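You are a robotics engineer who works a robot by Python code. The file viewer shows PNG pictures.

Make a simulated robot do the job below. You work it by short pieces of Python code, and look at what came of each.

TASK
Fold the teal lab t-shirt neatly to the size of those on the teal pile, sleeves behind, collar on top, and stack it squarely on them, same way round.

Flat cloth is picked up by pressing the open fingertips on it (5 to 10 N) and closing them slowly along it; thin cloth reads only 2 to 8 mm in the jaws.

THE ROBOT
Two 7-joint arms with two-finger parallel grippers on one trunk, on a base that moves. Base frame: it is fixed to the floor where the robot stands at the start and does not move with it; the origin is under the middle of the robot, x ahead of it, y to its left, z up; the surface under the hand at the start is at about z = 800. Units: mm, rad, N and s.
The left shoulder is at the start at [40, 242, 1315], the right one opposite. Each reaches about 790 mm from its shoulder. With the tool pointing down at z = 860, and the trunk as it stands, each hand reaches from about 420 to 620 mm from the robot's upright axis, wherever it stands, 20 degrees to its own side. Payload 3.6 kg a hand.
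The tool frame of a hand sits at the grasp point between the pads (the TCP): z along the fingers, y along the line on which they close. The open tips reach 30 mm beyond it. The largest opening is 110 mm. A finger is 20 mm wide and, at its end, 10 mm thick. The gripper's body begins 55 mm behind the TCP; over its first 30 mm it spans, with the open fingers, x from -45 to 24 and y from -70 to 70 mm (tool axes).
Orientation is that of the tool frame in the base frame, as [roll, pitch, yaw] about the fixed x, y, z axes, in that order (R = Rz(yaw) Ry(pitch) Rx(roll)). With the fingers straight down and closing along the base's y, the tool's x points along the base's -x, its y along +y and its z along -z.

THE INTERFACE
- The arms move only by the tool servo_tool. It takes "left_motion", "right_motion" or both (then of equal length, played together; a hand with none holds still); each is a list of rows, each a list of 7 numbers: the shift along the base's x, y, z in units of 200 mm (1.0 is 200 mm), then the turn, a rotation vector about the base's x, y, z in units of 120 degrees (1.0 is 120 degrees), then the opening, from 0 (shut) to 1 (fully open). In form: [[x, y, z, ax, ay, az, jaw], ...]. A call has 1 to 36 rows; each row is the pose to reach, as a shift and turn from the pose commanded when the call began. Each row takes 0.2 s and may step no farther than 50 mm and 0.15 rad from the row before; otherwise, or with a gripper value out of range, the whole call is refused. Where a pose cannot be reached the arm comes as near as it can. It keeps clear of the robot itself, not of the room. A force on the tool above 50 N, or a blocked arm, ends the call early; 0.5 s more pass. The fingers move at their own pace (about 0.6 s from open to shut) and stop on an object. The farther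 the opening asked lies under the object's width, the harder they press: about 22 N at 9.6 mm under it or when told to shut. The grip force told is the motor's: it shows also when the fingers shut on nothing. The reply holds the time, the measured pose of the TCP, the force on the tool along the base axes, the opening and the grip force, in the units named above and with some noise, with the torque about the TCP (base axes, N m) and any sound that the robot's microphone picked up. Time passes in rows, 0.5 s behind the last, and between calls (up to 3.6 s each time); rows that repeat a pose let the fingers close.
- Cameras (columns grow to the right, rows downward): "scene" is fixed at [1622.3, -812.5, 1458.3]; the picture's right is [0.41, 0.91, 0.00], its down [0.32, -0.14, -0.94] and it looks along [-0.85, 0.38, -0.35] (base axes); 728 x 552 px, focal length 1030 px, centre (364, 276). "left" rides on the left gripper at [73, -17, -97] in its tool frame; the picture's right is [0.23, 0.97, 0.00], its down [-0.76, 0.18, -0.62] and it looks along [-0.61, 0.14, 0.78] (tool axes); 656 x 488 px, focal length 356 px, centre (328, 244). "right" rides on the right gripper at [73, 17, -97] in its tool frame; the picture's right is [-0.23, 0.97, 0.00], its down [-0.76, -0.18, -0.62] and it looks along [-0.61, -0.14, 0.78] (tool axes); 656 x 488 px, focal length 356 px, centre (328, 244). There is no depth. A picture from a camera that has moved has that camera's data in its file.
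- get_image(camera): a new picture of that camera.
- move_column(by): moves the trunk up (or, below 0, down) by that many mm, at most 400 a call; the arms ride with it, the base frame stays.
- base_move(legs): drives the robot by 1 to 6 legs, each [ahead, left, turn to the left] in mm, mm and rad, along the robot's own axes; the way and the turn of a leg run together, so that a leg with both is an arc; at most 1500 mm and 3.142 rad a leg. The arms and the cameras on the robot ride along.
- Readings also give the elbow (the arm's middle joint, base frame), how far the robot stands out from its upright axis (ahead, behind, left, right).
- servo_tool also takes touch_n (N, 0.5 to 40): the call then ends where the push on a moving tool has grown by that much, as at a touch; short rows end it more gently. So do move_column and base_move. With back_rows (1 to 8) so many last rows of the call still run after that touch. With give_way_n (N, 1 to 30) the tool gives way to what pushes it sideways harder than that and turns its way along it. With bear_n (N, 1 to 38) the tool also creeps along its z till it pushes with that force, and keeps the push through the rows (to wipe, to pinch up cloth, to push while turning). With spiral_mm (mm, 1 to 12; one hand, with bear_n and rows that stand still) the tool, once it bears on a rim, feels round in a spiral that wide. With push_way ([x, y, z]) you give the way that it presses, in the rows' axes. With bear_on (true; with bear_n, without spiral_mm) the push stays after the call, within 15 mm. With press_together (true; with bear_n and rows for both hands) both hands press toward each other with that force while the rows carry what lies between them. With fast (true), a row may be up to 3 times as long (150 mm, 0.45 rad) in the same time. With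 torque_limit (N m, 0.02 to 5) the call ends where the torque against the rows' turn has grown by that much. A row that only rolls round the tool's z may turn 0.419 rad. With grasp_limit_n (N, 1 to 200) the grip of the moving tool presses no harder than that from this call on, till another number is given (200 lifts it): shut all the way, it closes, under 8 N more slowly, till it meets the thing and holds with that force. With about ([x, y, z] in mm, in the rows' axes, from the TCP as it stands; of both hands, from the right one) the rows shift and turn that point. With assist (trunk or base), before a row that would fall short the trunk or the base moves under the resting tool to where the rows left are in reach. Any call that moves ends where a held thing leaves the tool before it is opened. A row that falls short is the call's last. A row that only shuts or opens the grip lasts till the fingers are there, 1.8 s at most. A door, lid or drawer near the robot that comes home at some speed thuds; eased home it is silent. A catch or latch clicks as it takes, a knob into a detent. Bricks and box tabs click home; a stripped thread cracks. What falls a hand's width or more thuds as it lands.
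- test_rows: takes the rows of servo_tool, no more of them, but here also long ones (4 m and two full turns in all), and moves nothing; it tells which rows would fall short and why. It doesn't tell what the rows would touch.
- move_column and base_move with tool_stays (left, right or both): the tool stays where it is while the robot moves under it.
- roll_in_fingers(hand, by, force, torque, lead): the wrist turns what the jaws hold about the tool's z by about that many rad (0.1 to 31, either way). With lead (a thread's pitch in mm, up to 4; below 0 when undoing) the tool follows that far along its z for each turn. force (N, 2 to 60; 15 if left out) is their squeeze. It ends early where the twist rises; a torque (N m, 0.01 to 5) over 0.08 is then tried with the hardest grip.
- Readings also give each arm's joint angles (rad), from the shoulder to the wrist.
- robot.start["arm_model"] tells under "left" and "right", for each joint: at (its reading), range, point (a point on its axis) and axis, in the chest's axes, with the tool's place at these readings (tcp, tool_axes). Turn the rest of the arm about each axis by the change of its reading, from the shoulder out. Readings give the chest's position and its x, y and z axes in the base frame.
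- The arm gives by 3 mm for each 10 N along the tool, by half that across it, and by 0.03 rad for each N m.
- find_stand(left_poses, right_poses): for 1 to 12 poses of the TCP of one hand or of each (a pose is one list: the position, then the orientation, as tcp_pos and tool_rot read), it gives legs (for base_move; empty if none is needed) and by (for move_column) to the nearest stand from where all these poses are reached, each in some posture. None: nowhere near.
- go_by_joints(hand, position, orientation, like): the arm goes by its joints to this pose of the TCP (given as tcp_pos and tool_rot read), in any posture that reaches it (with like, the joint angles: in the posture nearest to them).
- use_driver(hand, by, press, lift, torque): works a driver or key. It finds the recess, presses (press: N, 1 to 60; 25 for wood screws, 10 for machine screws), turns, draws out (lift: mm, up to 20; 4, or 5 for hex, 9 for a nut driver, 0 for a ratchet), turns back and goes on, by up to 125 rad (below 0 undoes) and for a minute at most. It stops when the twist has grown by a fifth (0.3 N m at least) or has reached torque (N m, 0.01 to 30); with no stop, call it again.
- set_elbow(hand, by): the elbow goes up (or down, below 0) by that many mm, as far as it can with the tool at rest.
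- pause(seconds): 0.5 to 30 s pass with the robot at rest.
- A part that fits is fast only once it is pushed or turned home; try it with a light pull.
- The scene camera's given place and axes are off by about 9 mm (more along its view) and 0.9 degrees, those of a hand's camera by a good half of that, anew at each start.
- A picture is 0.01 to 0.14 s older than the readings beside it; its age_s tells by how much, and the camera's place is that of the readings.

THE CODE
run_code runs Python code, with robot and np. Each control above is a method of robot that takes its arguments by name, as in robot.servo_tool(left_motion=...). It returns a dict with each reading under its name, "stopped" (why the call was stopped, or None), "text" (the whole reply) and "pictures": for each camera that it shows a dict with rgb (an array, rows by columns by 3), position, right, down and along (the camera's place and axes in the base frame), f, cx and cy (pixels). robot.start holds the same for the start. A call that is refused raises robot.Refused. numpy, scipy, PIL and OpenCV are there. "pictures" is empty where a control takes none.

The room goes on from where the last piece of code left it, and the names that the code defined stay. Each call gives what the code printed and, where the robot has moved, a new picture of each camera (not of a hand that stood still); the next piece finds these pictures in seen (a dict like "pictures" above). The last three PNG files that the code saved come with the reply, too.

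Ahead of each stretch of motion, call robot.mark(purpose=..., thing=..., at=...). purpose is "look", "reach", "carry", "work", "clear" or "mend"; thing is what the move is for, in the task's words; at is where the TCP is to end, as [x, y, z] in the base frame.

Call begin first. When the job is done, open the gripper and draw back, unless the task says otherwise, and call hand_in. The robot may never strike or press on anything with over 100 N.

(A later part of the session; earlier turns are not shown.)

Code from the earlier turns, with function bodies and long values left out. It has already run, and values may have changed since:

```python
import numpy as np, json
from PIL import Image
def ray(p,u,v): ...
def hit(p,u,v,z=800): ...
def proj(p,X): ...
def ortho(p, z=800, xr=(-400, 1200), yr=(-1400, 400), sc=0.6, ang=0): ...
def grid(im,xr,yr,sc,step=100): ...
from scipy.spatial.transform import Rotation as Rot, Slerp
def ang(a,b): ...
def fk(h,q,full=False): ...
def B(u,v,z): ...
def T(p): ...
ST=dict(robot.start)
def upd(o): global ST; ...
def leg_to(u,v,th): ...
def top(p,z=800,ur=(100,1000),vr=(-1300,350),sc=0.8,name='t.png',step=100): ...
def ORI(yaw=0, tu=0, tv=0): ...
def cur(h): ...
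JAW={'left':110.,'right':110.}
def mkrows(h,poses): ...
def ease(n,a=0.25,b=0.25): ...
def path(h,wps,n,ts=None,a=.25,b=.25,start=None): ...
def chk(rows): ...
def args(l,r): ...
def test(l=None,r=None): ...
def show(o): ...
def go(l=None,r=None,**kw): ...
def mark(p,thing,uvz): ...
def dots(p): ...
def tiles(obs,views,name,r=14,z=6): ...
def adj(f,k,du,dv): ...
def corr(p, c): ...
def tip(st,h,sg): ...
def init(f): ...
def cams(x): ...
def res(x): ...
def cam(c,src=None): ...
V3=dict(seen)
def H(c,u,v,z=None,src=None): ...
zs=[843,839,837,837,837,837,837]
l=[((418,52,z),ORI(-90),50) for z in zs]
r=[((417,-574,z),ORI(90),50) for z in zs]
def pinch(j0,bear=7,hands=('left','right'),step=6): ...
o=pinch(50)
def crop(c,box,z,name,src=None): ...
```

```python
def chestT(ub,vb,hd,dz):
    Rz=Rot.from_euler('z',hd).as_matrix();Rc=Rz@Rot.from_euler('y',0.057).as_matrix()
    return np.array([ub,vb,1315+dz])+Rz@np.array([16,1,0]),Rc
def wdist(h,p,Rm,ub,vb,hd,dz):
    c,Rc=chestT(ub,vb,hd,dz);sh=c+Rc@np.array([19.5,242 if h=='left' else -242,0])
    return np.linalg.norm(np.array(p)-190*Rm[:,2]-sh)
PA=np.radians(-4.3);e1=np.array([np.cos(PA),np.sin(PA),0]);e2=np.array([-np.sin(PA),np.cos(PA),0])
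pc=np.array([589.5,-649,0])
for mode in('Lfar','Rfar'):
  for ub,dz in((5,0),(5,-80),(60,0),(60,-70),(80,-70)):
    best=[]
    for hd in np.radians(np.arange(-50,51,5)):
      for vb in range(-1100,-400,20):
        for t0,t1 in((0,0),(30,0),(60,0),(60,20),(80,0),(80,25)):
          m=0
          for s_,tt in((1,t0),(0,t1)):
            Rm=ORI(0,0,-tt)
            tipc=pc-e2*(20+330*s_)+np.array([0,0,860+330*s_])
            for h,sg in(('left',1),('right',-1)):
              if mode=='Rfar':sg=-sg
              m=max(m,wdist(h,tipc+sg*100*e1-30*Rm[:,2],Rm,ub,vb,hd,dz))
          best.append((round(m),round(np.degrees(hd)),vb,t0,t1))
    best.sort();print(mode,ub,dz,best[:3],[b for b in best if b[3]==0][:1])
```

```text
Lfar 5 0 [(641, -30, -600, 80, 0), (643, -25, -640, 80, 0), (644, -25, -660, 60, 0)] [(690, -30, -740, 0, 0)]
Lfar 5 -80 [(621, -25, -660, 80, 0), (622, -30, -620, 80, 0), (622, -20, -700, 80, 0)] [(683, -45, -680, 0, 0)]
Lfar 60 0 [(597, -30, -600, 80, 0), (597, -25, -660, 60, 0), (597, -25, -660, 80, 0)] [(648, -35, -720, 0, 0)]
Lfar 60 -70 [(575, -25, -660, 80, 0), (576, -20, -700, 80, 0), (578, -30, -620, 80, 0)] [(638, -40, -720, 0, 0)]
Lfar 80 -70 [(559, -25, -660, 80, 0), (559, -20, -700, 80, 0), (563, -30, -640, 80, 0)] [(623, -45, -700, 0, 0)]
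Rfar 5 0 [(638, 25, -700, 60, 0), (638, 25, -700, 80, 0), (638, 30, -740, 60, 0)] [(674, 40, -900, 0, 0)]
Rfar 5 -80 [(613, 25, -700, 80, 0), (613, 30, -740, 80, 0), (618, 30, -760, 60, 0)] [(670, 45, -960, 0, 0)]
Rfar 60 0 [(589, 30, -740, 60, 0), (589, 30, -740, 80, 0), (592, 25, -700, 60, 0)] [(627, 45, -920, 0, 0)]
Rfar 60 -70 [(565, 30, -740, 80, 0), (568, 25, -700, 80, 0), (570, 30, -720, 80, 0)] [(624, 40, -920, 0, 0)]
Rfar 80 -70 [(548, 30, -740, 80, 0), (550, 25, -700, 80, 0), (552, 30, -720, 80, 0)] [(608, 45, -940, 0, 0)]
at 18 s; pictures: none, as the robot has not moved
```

```python
for u in (500,530,550,570,600,650,700,750):
    l=[((u,52,830),ORI(-90),0)];r=[((u,-574,830),ORI(90),0)]
    o=robot.test_rows(**args(l,r));print(u,round(wdist('left',(u,52,830),ORI(-90),5,-252.5,0,0)),o['text'][:600]);print()
```

```text
500 549 every row is in reach

530 574 every row is in reach

550 591 every row is in reach

570 609 left hand would fall short: row 1 (row 1: the arm is stretched; short by 9.0 mm and 0.0 rad; the last pose is in reach with the trunk moved by -100.0 mm; with assist the robot looks for a place from which the rows are in reach)
right hand would fall short: row 1 (row 1: the arm is stretched; short by 12.0 mm and 0.0 rad; the last pose is in reach with the trunk moved by -100.0 mm; with assist the robot looks for a place from which the rows are in reach)

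600 635 left hand would fall short: row 1 (row 1: the arm is stretched; short by 38.0 mm and 0.0 rad; the last pose is in reach with the trunk moved by -150.0 mm; with assist the robot looks for a place from which the rows are in reach)
right hand would fall short: row 1 (row 1: the arm is stretched; short by 42.0 mm and 0.0 rad; the last pose is in reach with the trunk moved by -150.0 mm; with assist the robot looks for a place from which the rows are in reach)

650 679 left hand would fall short: row 1 (row 1: the arm is stretched; short by 88.0 mm and 0.0 rad; the last pose is in reach with the trunk moved by -250.0 mm; with assist the robot looks for a place from which the rows are in reach)
right hand would fall short: row 1 (row 1: the arm is stretched; short by 92.0 mm and 0.0 rad; the last pose is in reach with the trunk moved by -250.0 mm; with assist the robot looks for a place from which the rows are in reach)

700 725 left hand would fall short: row 1 (row 1: the arm is stretched; short by 138.0 mm and 0.0 rad; the last pose is in reach with the trunk moved by -350.0 mm; with assist the robot looks for a place from which the rows are in reach)
right hand would fall short: row 1 (row 1: the arm is stretched; short by 142.0 mm and 0.0 rad; the last pose is in reach with the trunk moved by -350.0 mm; with assist the robot looks for a place from which the rows are in reach)

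750 770 left hand would fall short: row 1 (row 1: the arm is stretched; short by 188.0 mm and 0.0 rad; the last pose is in reach with the trunk moved by -350.0 mm; with assist the robot looks for a place from which the rows are in reach)
right hand would fall short: row 1 (row 1: the arm is stretched; short by 191.0 mm and 0.0 rad; the last pose is in reach with the trunk moved by -350.0 mm; with assist the robot looks for a place from which the rows are in reach)
at 18 s; pictures: scene
```

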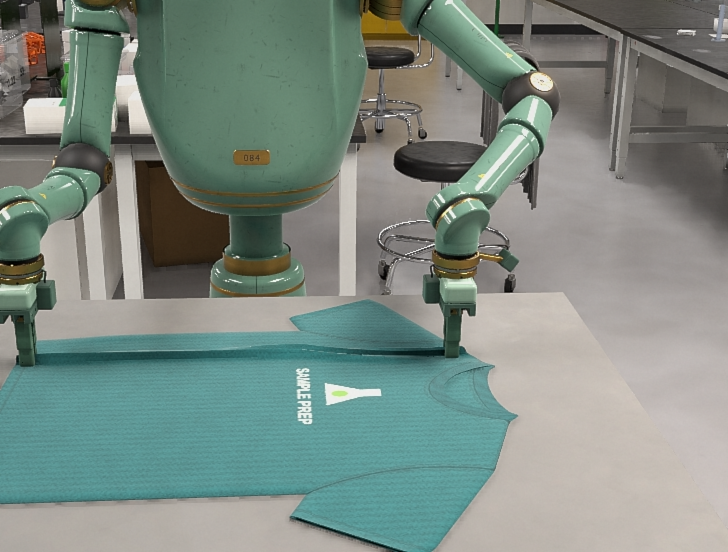

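```python
VL,VR=53.5,-575
l=path('left',[((422,VL,865),ORI(-90),0),((480,VL,990),ORI(-90),0),((540,VL,1080),ORI(-90),0)],16,a=.4,b=.3)
r=path('right',[((421,VR,866),ORI(90),0),((479,VR,991),ORI(90),0),((539,VR,1081),ORI(90),0)],16,a=.4,b=.3)
o=test(l,r)
if 'every row' in o['text']:
    mark('work','teal lab t-shirt',(540,VL,1080));o=go(l,r)
```

```text
{'left_motion': (np.float64(24.2), np.float64(0.003)), 'right_motion': (np.float64(24.0), np.float64(0.003))}
every row is in reach
stopped: None t 22.1
left uvz [ 539.6   54.4 1077.3] z-axis [-0.01 -0.   -1.  ] x-axis [-0.  1.  0.] F [ 0.  -0.6 -0.5] open 3.6 grip 22.3 q [1.33, 0.75, -1.229, 1.353, 2.012, -2.037, -0.332] elbow [ 281.  183. 1251.]
right uvz [ 539.  -575.  1078.1] z-axis [-0.01  0.01 -1.  ] x-axis [-0.01 -1.   -0.  ] F [ 0.   0.8 -0.5] open 6.0 grip 2.2 q [0.939, 0.449, -0.36, 1.33, 2.478, 2.882, 0.497] elbow [ 278. -620. 1154.]
chest [  21.3 -251.3 1315. ] [ 0.054 -0.02   0.998] base [   4.8 -252.5    0. ] -0.001
["left joints allow a turn about the tool's z of: [2.793, -3.491]", "right joints allow a turn about the tool's z of: [2.443, -3.665]"]
at 22 s; pictures: scene, right, left
```

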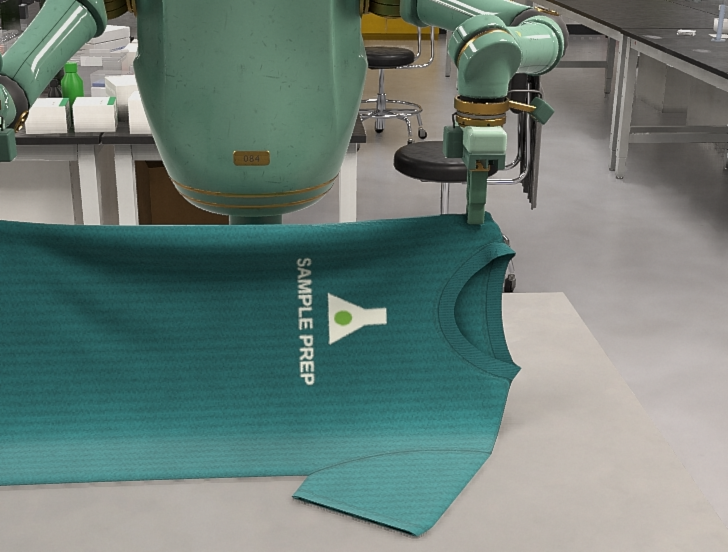

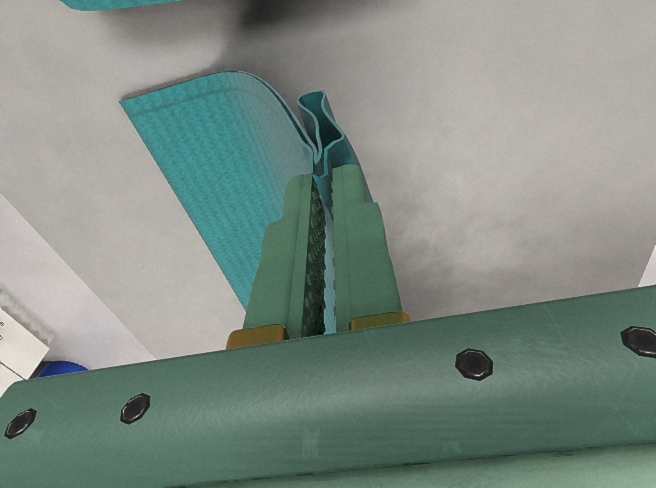

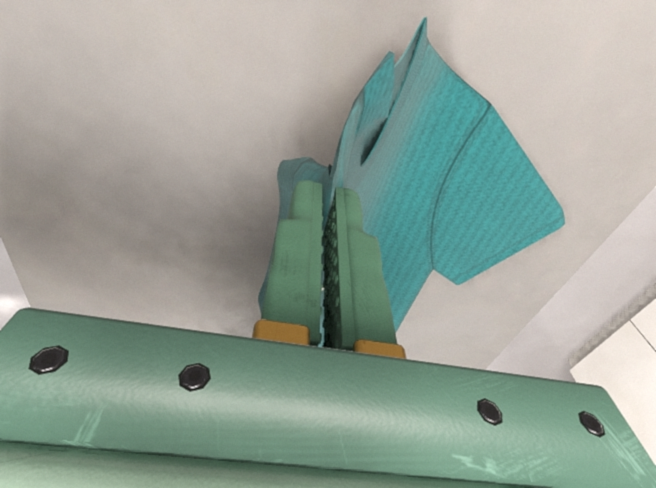

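```python
def tipw(u,v,h,Rm,j=0): return (np.array([u,v,800+h])-30*Rm[:,2],Rm,j)
pp=[(480,187,0),(420,122,6),(385,86,12),(318,32,24),(275,15,30)]
l=path('left',[tipw(u,VL,h,ORI(-90,t)) for u,h,t in pp],26,a=.25,b=.25)
r=path('right',[tipw(u-1,VR,h+1,ORI(90,t)) for u,h,t in pp],26,a=.25,b=.25)
o=test(l,r)
if 'every row' in o['text']:
    mark('work','teal lab t-shirt',l[-1][0]);o=go(l,r)
```

```text
{'left_motion': (np.float64(17.6), np.float64(0.04)), 'right_motion': (np.float64(17.6), np.float64(0.04))}
right hand would fall short: row 22, 23, 24, 25, 26 (row 22: the arm would meet the robot's body; short by 17.0 mm and 0.035 rad; another posture of the arm reaches the last pose; with assist the robot looks for a place from which the rows are in reach)
at 22 s; pictures: scene
```

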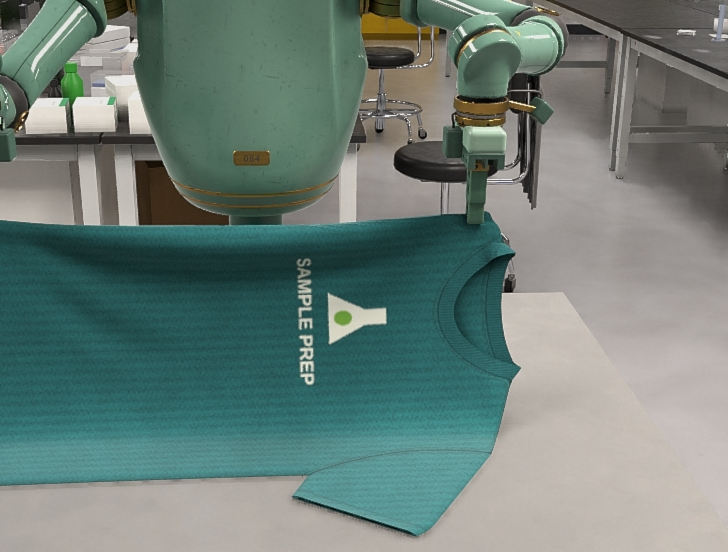

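```python
for tm,ue in((25,275),(20,275),(15,275),(10,275),(25,290),(30,295)):
    pp=[(480,187,0),(420,122,.2*tm),(385,86,.4*tm),(ue+43,32,.8*tm),(ue,15,tm)]
    r=path('right',[tipw(u-1,VR,h+1,ORI(90,t)) for u,h,t in pp],26,a=.25,b=.25)
    print(tm,ue);o=test(None,r)
```

```text
25 275
{'right_motion': (np.float64(17.5), np.float64(0.033))}
right hand would fall short: row 23, 24, 25, 26 (row 23: the arm would meet the robot's body; short by 8.0 mm and 0.017 rad; another posture of the arm reaches the last pose; with assist the robot looks for a place from which the rows are in reach)
20 275
{'right_motion': (np.float64(17.4), np.float64(0.027))}
every row is in reach
15 275
{'right_motion': (np.float64(17.3), np.float64(0.02))}
every row is in reach
10 275
{'right_motion': (np.float64(17.2), np.float64(0.013))}
every row is in reach
25 290
{'right_motion': (np.float64(17.2), np.float64(0.037))}
right hand would fall short: row 23, 24, 25, 26 (row 23: the arm would meet the robot's body; short by 4.0 mm and 0.0 rad; another posture of the arm reaches the last pose; with assist the robot looks for a place from which the rows are in reach)
30 295
{'right_motion': (np.float64(17.2), np.float64(0.045))}
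right hand would fall short: row 22, 23, 24, 25, 26 (row 22: the arm would meet the robot's body; short by 13.0 mm and 0.035 rad; another posture of the arm reaches the last pose; with assist the robot looks for a place from which the rows are in reach)
at 22 s; pictures: scene
```

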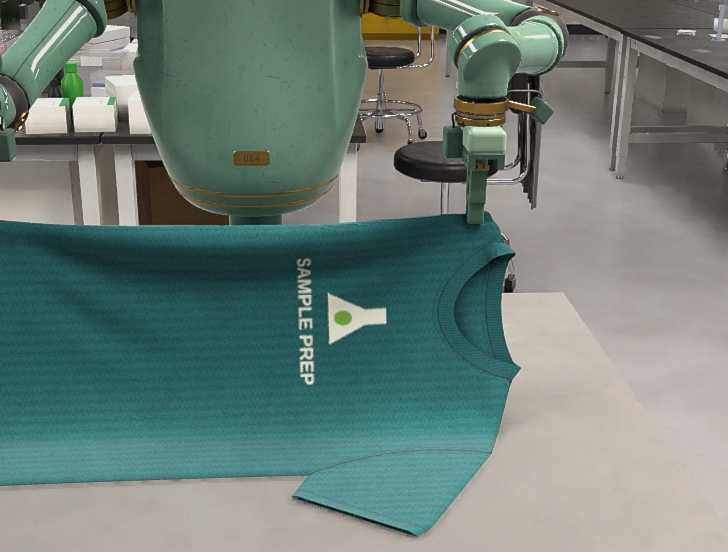

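```python
tm,ue=18,277
pp=[(480,187,0),(420,122,.2*tm),(385,86,.4*tm),(ue+43,31,.8*tm),(ue,13,tm)]
l=path('left',[tipw(u,VL,h,ORI(-90,t)) for u,h,t in pp],26,a=.25,b=.25)
r=path('right',[tipw(u-1,VR,h+1,ORI(90,t)) for u,h,t in pp],26,a=.25,b=.25)
o=test(l,r)
if 'every row' in o['text']:
    mark('work','teal lab t-shirt',l[-1][0]);o=go(l,r)
```

```text
{'left_motion': (np.float64(17.3), np.float64(0.024)), 'right_motion': (np.float64(17.3), np.float64(0.024))}
every row is in reach
stopped: None t 28.2
left uvz [266.9  53.6 841.7] z-axis [ 0.31 -0.   -0.95] x-axis [-0.  1. -0.] F [ 0.2 -0.7  0.1] open 3.6 grip 22.0 q [0.389, 1.185, -1.353, 2.131, 0.574, -1.136, 0.077] elbow [  94.  269. 1181.]
right uvz [ 265.7 -576.   843.3] z-axis [ 0.31 -0.   -0.95] x-axis [ 0. -1.  0.] F [0.3 0.5 0. ] open 6.0 grip 2.6 q [-0.377, -0.07, 0.335, 2.119, 2.82, 1.663, 0.737] elbow [ -66. -481. 1020.]
chest [  20.9 -251.2 1315.4] [ 0.054 -0.02   0.998] base [   4.8 -252.5    0. ] -0.001
["left joints allow a turn about the tool's z of: [3.665, -4.363]", "right joints allow a turn about the tool's z of: [0.0, -3.84]"]
at 28 s; pictures: scene, right, left
```

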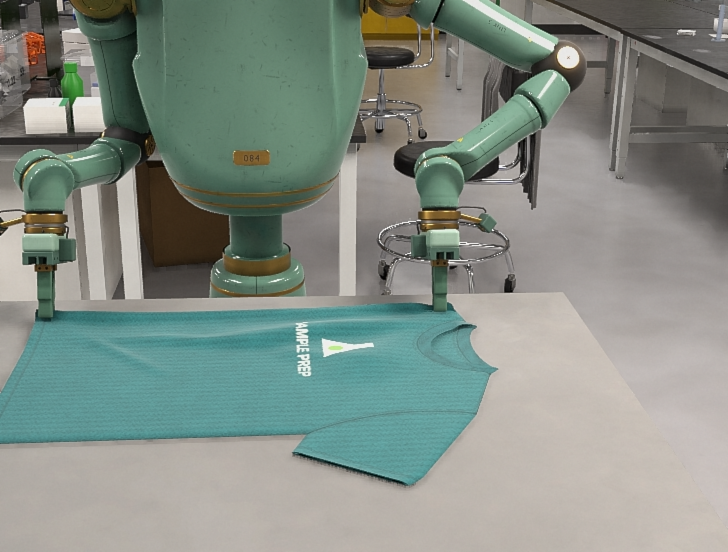

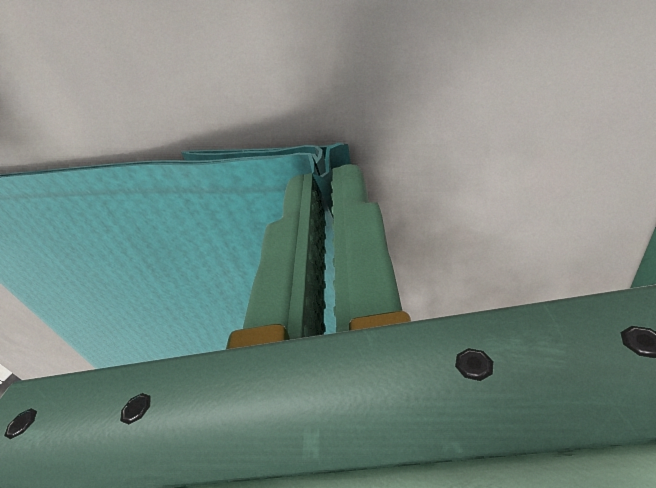

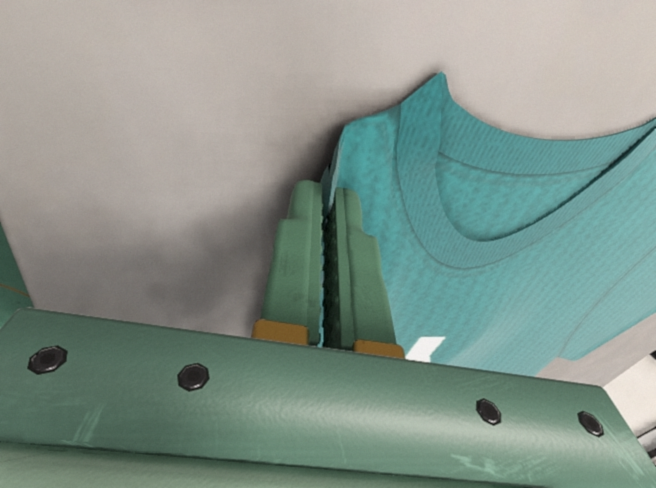

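```python
crop('right',(150,110,420,260),5,'a.png');crop('scene',(0,280,540,500),3,'b.png')
im=top(cam('scene'),804,(150,850),(-700,200),1.4,'c.png',50)
print(H('right',183,153,803),H('right',0,175,803))
```

```text
[ 349.1 -589.2  803. ] [ 502.1 -585.7  803. ]
at 28 s; pictures: a.png, b.png, c.png
```

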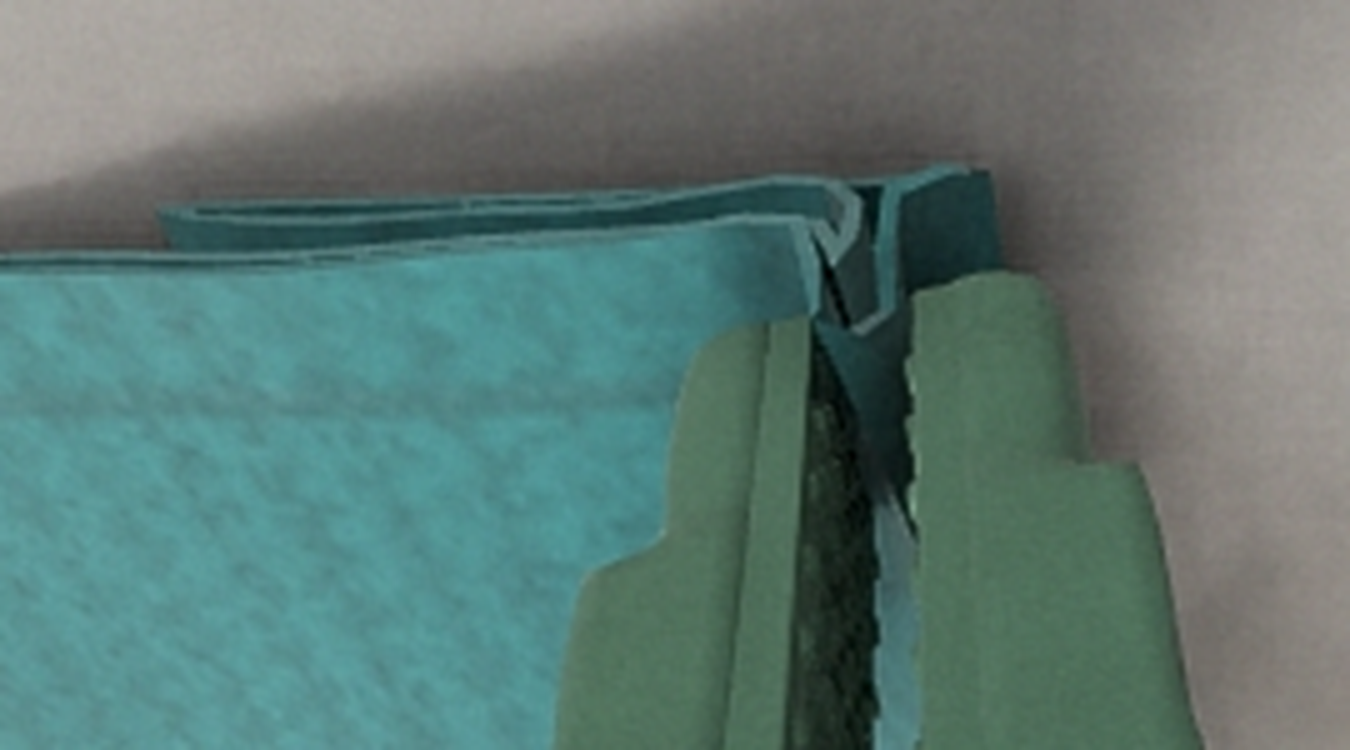

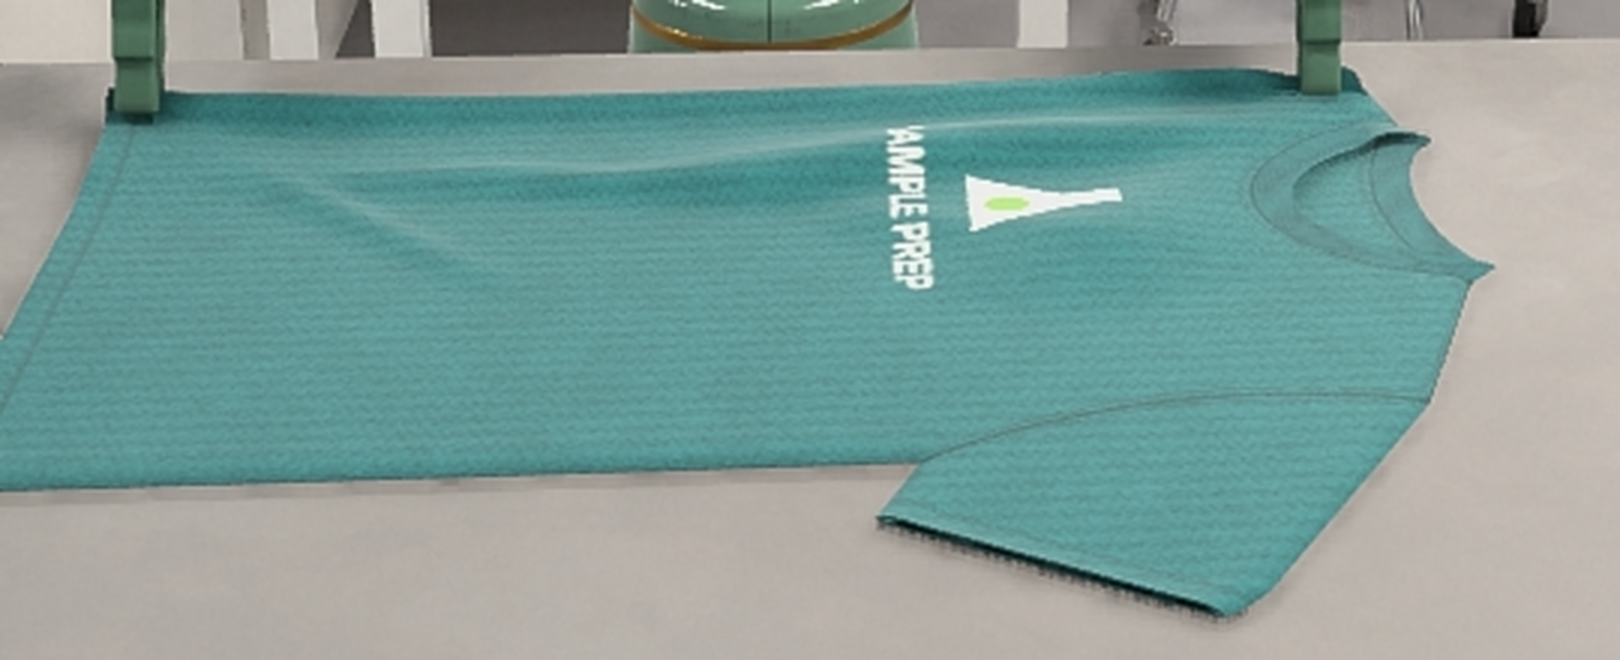

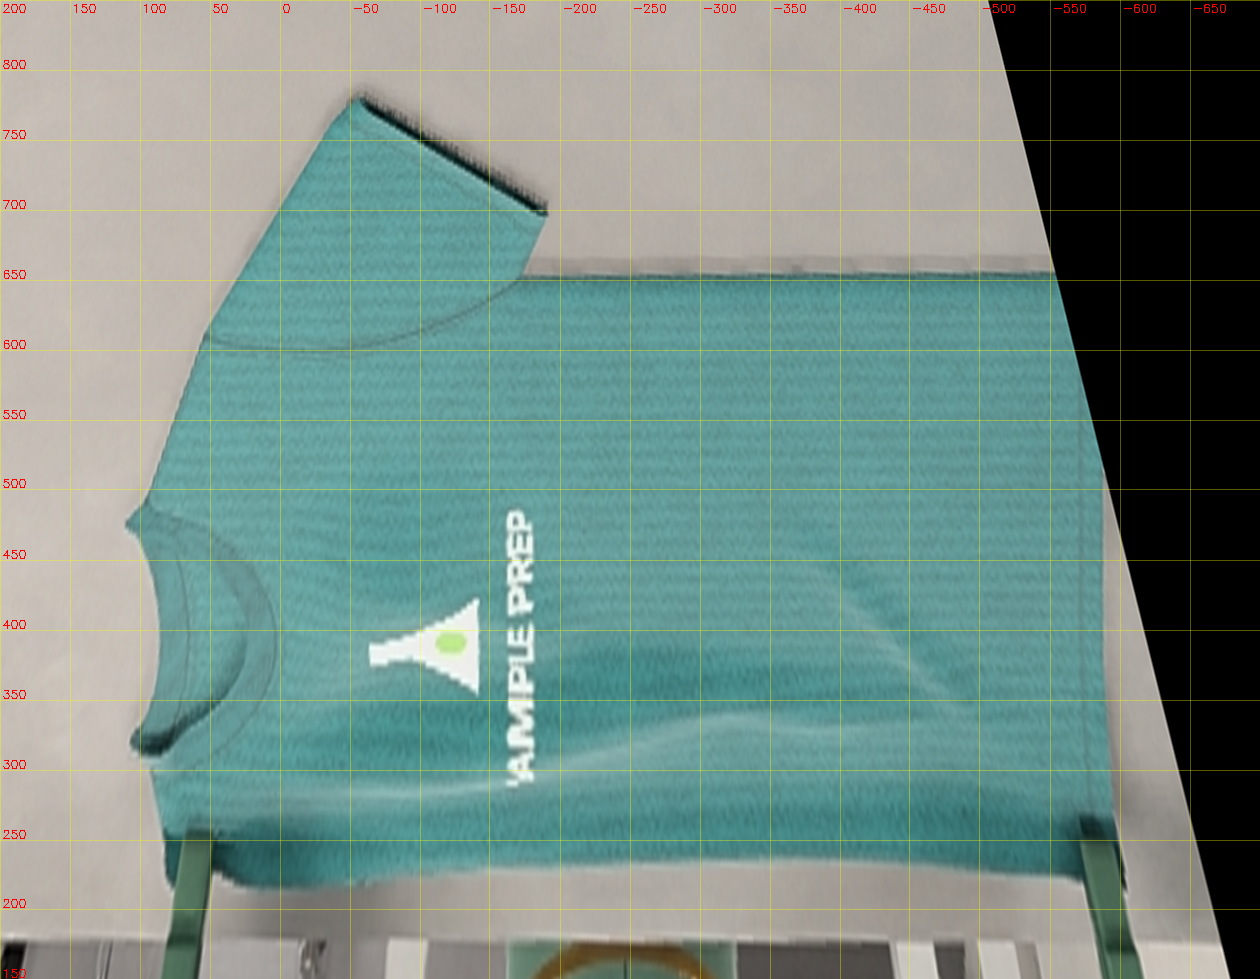

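```python
def rel(h,v,yw,du=0,dh=0):
    a=[tipw(277+du,v,13+dh,ORI(yw,18),12),tipw(277+du,v,13.5+dh,ORI(yw,18),22)]
    b=path(h,[tipw(260+du,v,20+dh,ORI(yw,13),24),tipw(254+du,v,45+dh,ORI(yw,9),28),tipw(275+du,v,70,ORI(yw,6),40)],6,a=.3,b=0,start=a[-1])
    return a+b
l=rel('left',VL,-90);r=rel('right',VR,90,-1,1)
l+=path('left',[tipw(400,55,85,ORI(-90,2),50),tipw(525,56,55,ORI(-90),50),tipw(542,56,22,ORI(-90),50)],11,a=0,b=.4,start=l[-1])
r+=path('right',[tipw(400,-573,85,ORI(90,2),50),tipw(526,-571,55,ORI(90),50),tipw(544,-571,22,ORI(90),50)],11,a=0,b=.4,start=r[-1])
o=test(l,r)
if 'every row' in o['text']:
    mark('reach','teal lab t-shirt',l[-1][0]);o=go(l,r)
```

```text
{'left_motion': (np.float64(34.8), np.float64(0.048)), 'right_motion': (np.float64(34.9), np.float64(0.048))}
every row is in reach
stopped: None t 32.5
left uvz [542.4  55.5 852.3] z-axis [ 0.  0. -1.] x-axis [-0.  1.  0.] F [ 0.  -0.1  0.2] open 50.7 grip 0.1 q [0.977, 0.483, -1.169, 0.822, 1.522, -1.466, -0.84] elbow [ 278.  111. 1149.]
right uvz [ 544.4 -570.   851.9] z-axis [-0. -0. -1.] x-axis [-0. -1.  0.] F [-0.1 -0.1 -0.1] open 49.9 grip 0.1 q [0.773, 0.052, 0.227, 0.764, 2.475, 1.78, 0.82] elbow [ 266. -517. 1099.]
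chest [  21.1 -251.5 1315.6] [ 0.054 -0.02   0.998] base [   4.8 -252.5    0. ] -0.001
["left joints allow a turn about the tool's z of: [2.094, -3.84]", "right joints allow a turn about the tool's z of: [2.269, -4.014]"]
at 32 s; pictures: scene, right, left
```

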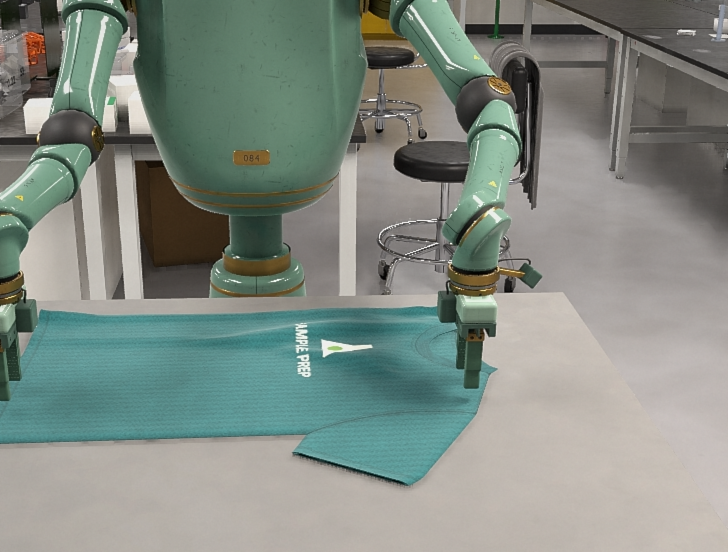

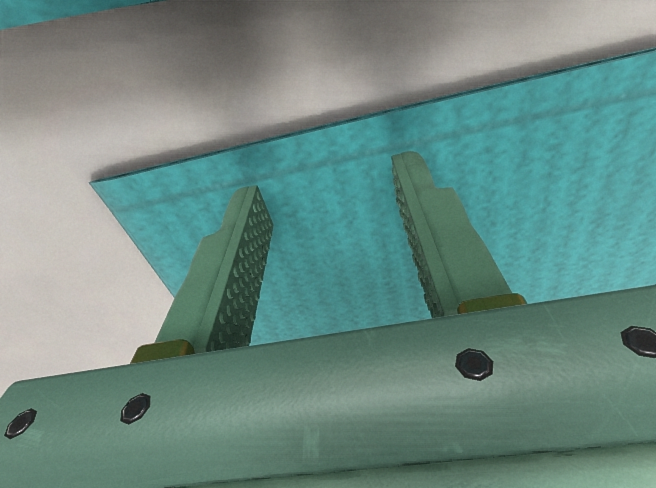

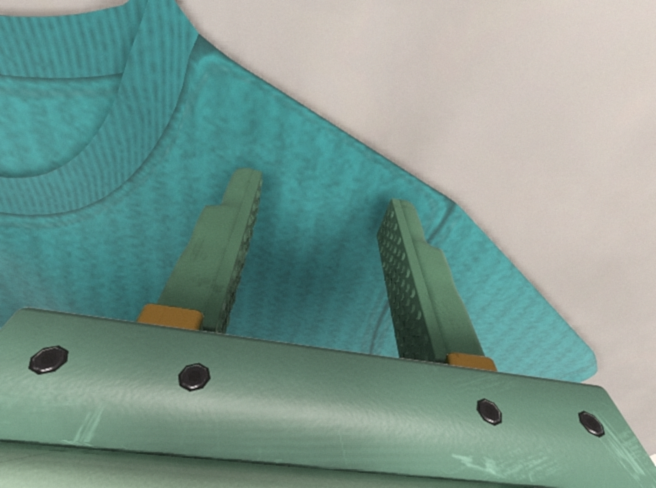

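```python
V4=dict(seen)
crop('scene',(0,280,540,500),3,'b.png')
im=top(cam('scene'),806,(150,850),(-700,200),1.4,'c.png',50)
print('hem far corner',H('right',90,182),'hem',H('right',655,48),'shoulder',H('left',455,203),'collar seam',H('left',198,35))
print('ref first pinch: collar seam',H('left',476,104,src=V3),'shoulder',H('left',161,143,src=V3))
```

```text
hem far corner [ 650.8 -585.9  802.6] hem [ 419.8 -586.8  802.6] shoulder [607.   57.7 802.6] collar seam [486.3 101.3 802.6]
ref first pinch: collar seam [467.6  98.6 802.6] shoulder [348.   54.3 802.6]
at 32 s; pictures: b.png, c.png
```

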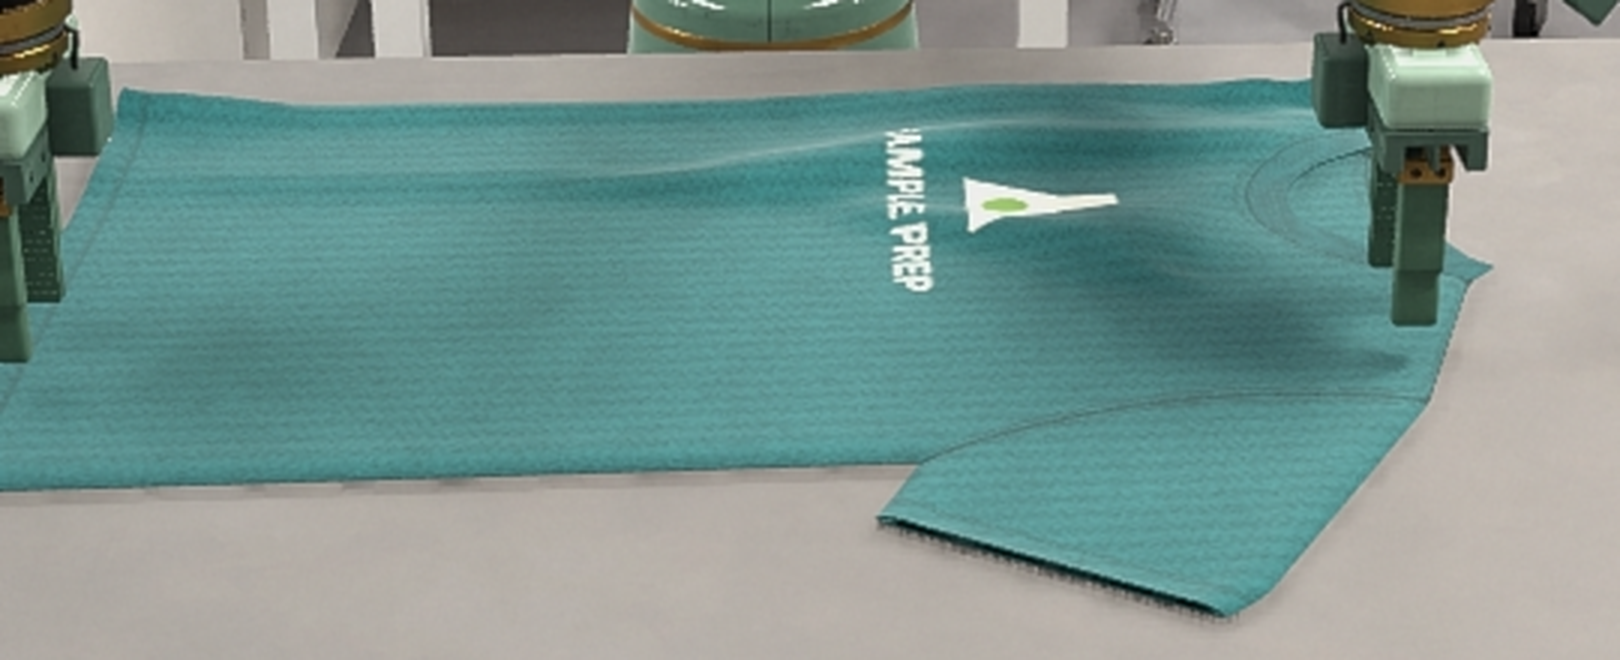

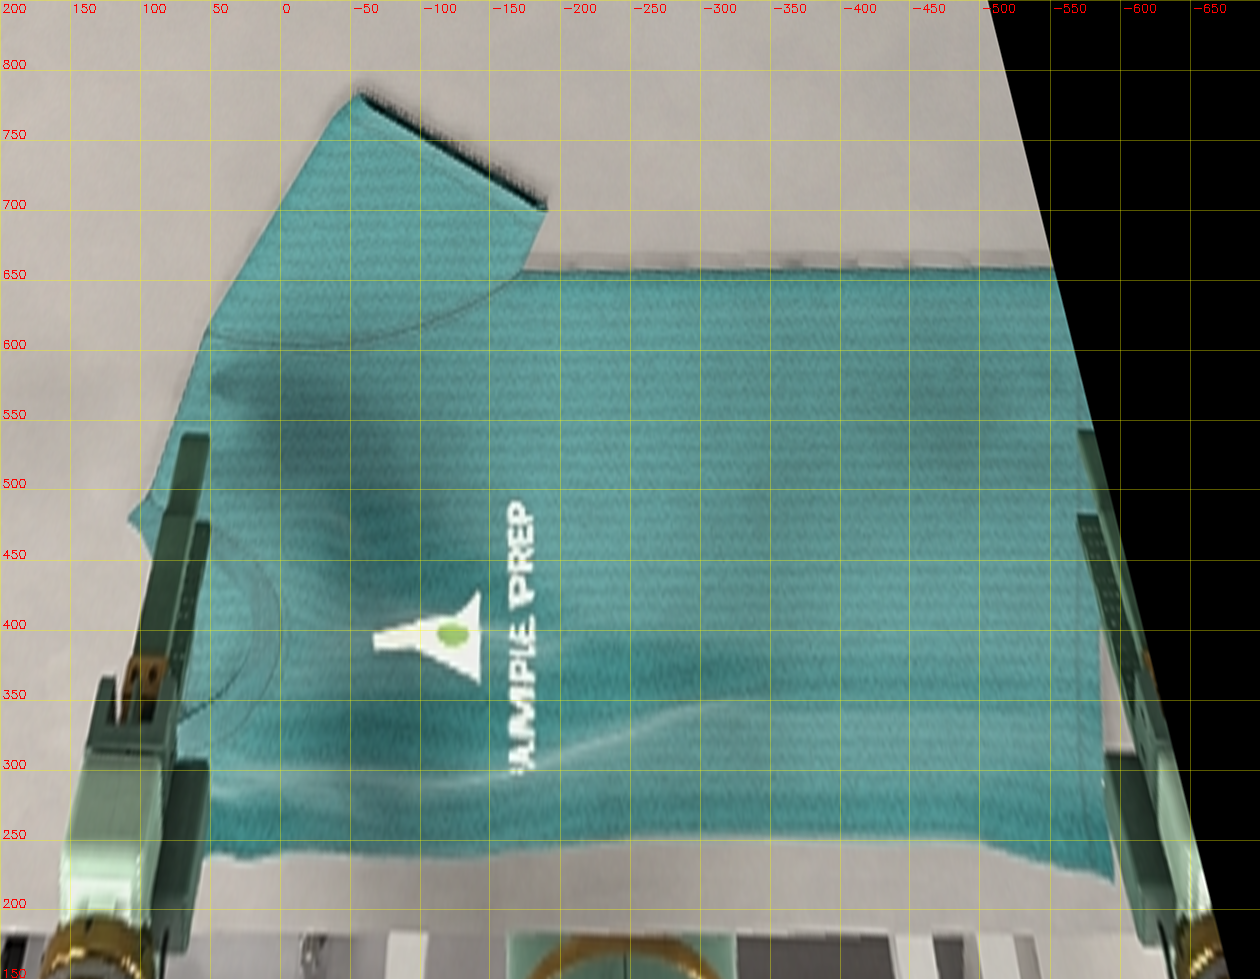

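```python
mark('reach','teal lab t-shirt',(540,56,831))
zs=[845,838,834,833,833,833]
l=[((539,56,z),ORI(-90),50) for z in zs];r=[((543,-570,z+1),ORI(90),50) for z in zs]
o=go(l,r,bear_n=7)
ok=all(ST[h+'_contact_force'][2]>4.5 for h in('left','right'))
if ok:
    mark('work','teal lab t-shirt',(540,56,831));o=pinch(50)
```

```text
stopped: None t 33.9
left uvz [538.8  56.4 830.3] z-axis [-0. -0. -1.] x-axis [-0.  1. -0.] F [0.5 1.2 8.6] open 49.7 grip 0.1 q [0.96, 0.433, -1.162, 0.716, 1.494, -1.401, -0.918] elbow [ 280.   97. 1141.]
right uvz [ 543.6 -570.   831.4] z-axis [ 0.  0. -1.] x-axis [-0. -1. -0.] F [-0.2  0.6  8.1] open 49.9 grip 0.0 q [0.808, 0.052, 0.276, 0.628, 2.501, 1.642, 0.869] elbow [ 273. -517. 1106.]
chest [  19.7 -251.2 1315.5] [ 0.053 -0.02   0.998] base [   4.8 -252.5    0. ] -0.001
["left joints allow a turn about the tool's z of: [2.094, -3.84]", "right joints allow a turn about the tool's z of: [2.269, -4.014]"]
stopped: None t 42.0
left uvz [538.7  55.5 830.3] z-axis [ 0. -0. -1.] x-axis [ 0.  1. -0.] F [ 0.1 -0.8  5.2] open 3.4 grip 22.4 q [0.955, 0.436, -1.157, 0.724, 1.491, -1.401, -0.918] elbow [ 279.   97. 1141.]
right uvz [ 543.4 -569.7  831.4] z-axis [ 0.    0.01 -1.  ] x-axis [-0.   -1.   -0.01] F [-1.   0.3  7.7] open 6.2 grip 3.6 q [0.803, 0.049, 0.283, 0.639, 2.496, 1.646, 0.86] elbow [ 271. -517. 1105.]
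chest [  19.8 -251.5 1315.5] [ 0.053 -0.02   0.998] base [   4.8 -252.5    0. ] -0.001
["left joints allow a turn about the tool's z of: [2.094, -3.84]", "right joints allow a turn about the tool's z of: [2.269, -4.014]"]
at 42 s; pictures: scene, right, left
```

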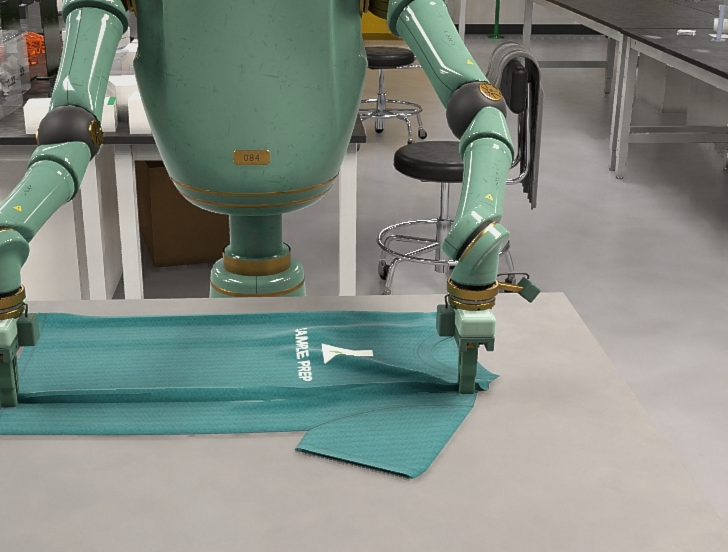

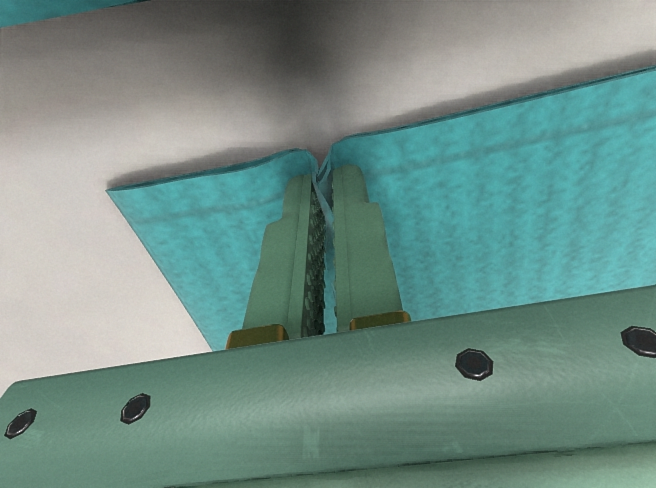

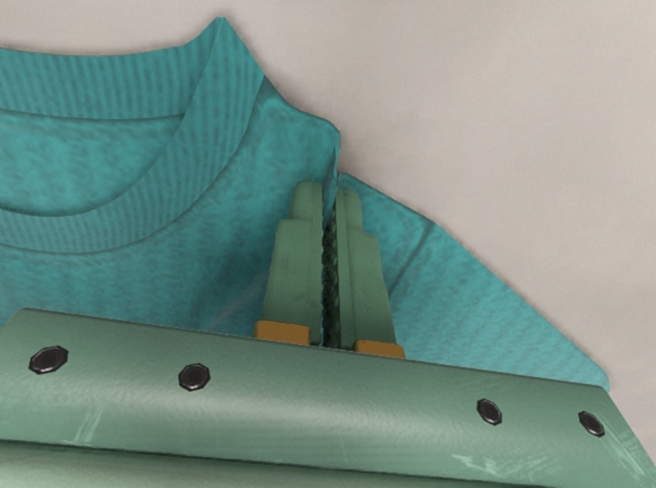

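```python
crop('right',(240,110,420,260),5,'a.png');crop('scene',(0,280,540,500),3,'b.png')
im=top(cam('scene'),812,(150,850),(-700,200),1.4,'c.png',50)
```

```text
at 42 s; pictures: a.png, b.png, c.png
```

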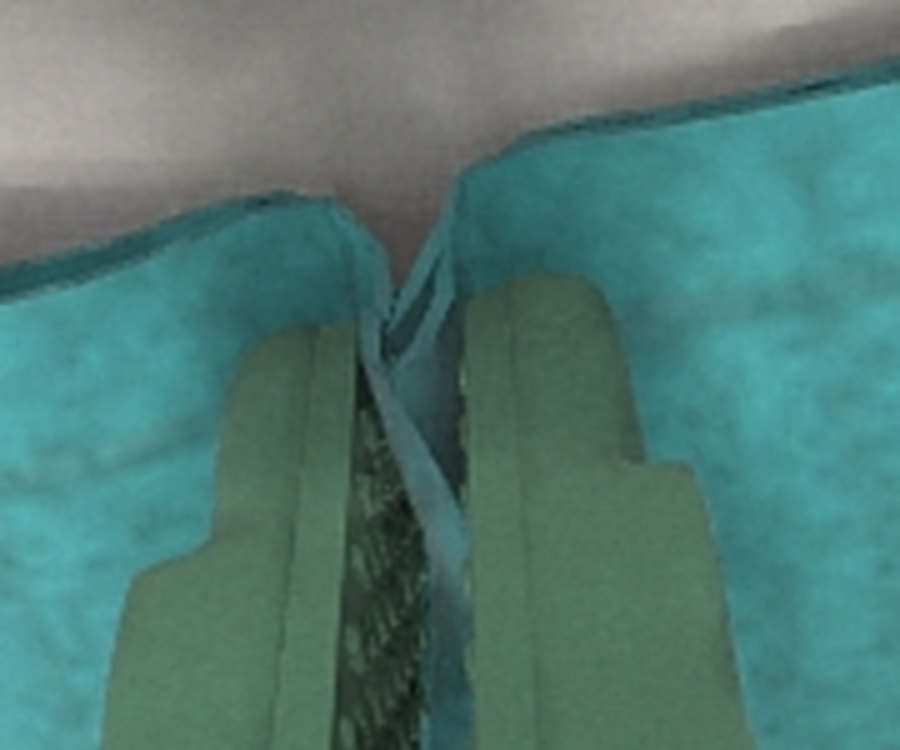

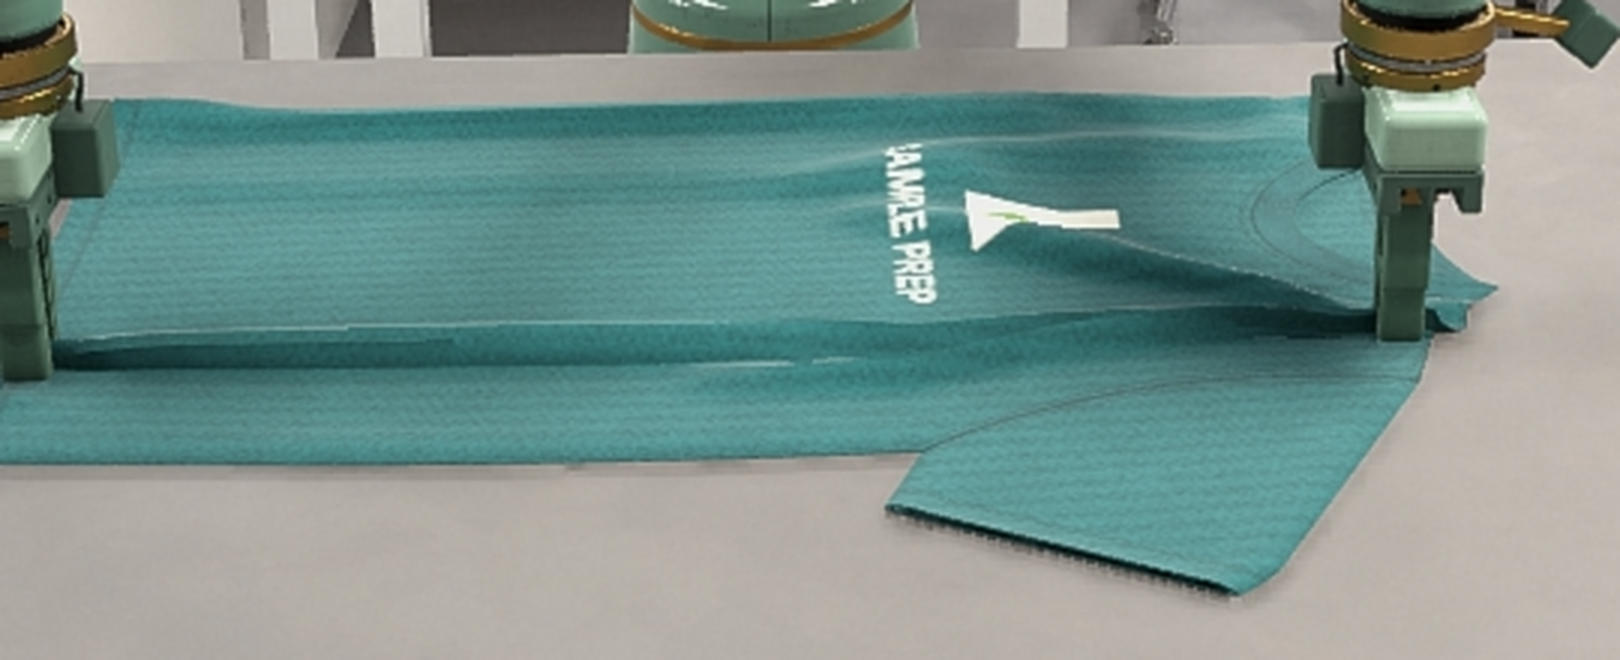

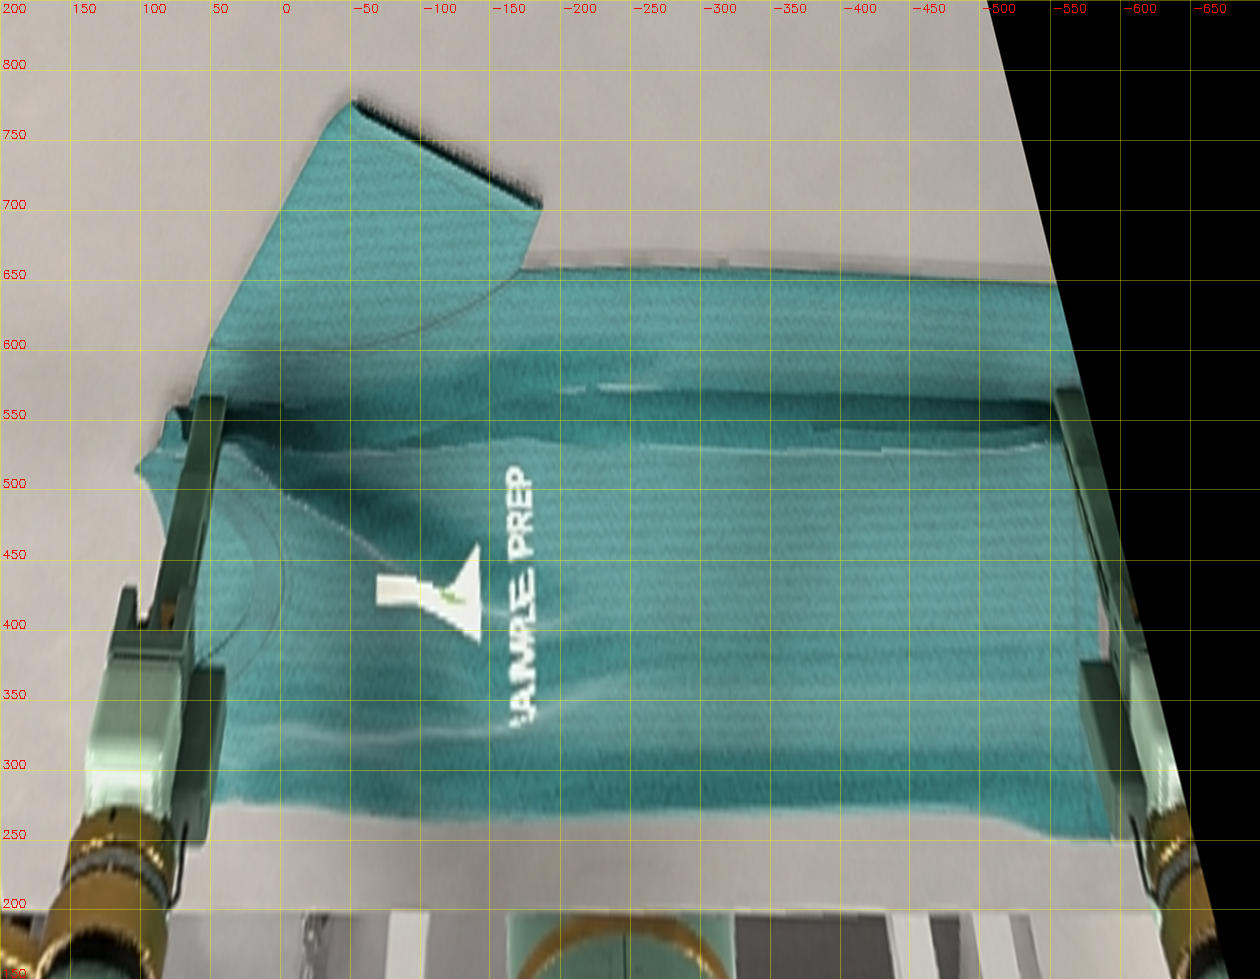

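```python
VL,VR=57,-571
pp=[(523,48),(480,140),(410,210),(350,240),(290,252)]
l=path('left',[tipw(u-2,VL,h,ORI(-90)) for u,h in pp],22,a=.3,b=.3)
r=path('right',[tipw(u+2,VR,h+1,ORI(90)) for u,h in pp],22,a=.3,b=.3)
o=test(l,r)
if 'every row' in o['text']:
    mark('work','teal lab t-shirt',l[-1][0]);o=go(l,r)
```

```text
{'left_motion': (np.float64(22.7), np.float64(0.001)), 'right_motion': (np.float64(22.7), np.float64(0.002))}
every row is in reach
stopped: None t 48.5
left uvz [ 287.9   57.1 1079.6] z-axis [-0.01 -0.   -1.  ] x-axis [-0.  1.  0.] F [-0.  -0.9 -0.5] open 3.4 grip 21.5 q [1.08, 1.386, -1.175, 2.447, 2.009, -1.89, 0.084] elbow [ 120.  292. 1280.]
right uvz [ 291.2 -571.1 1079.7] z-axis [ 0. -0. -1.] x-axis [-0. -1.  0.] F [ 0.   0.8 -0.5] open 4.2 grip 21.9 q [2.361, -0.405, 2.557, 2.428, 1.3, 0.791, -0.279] elbow [ 275. -386. 1492.]
chest [  21.  -251.2 1315.1] [ 0.054 -0.02   0.998] base [   4.8 -252.5    0. ] -0.001
["left joints allow a turn about the tool's z of: [3.142, -2.967]", "right joints allow a turn about the tool's z of: [3.316, -2.618]"]
at 49 s; pictures: scene, right, left
```

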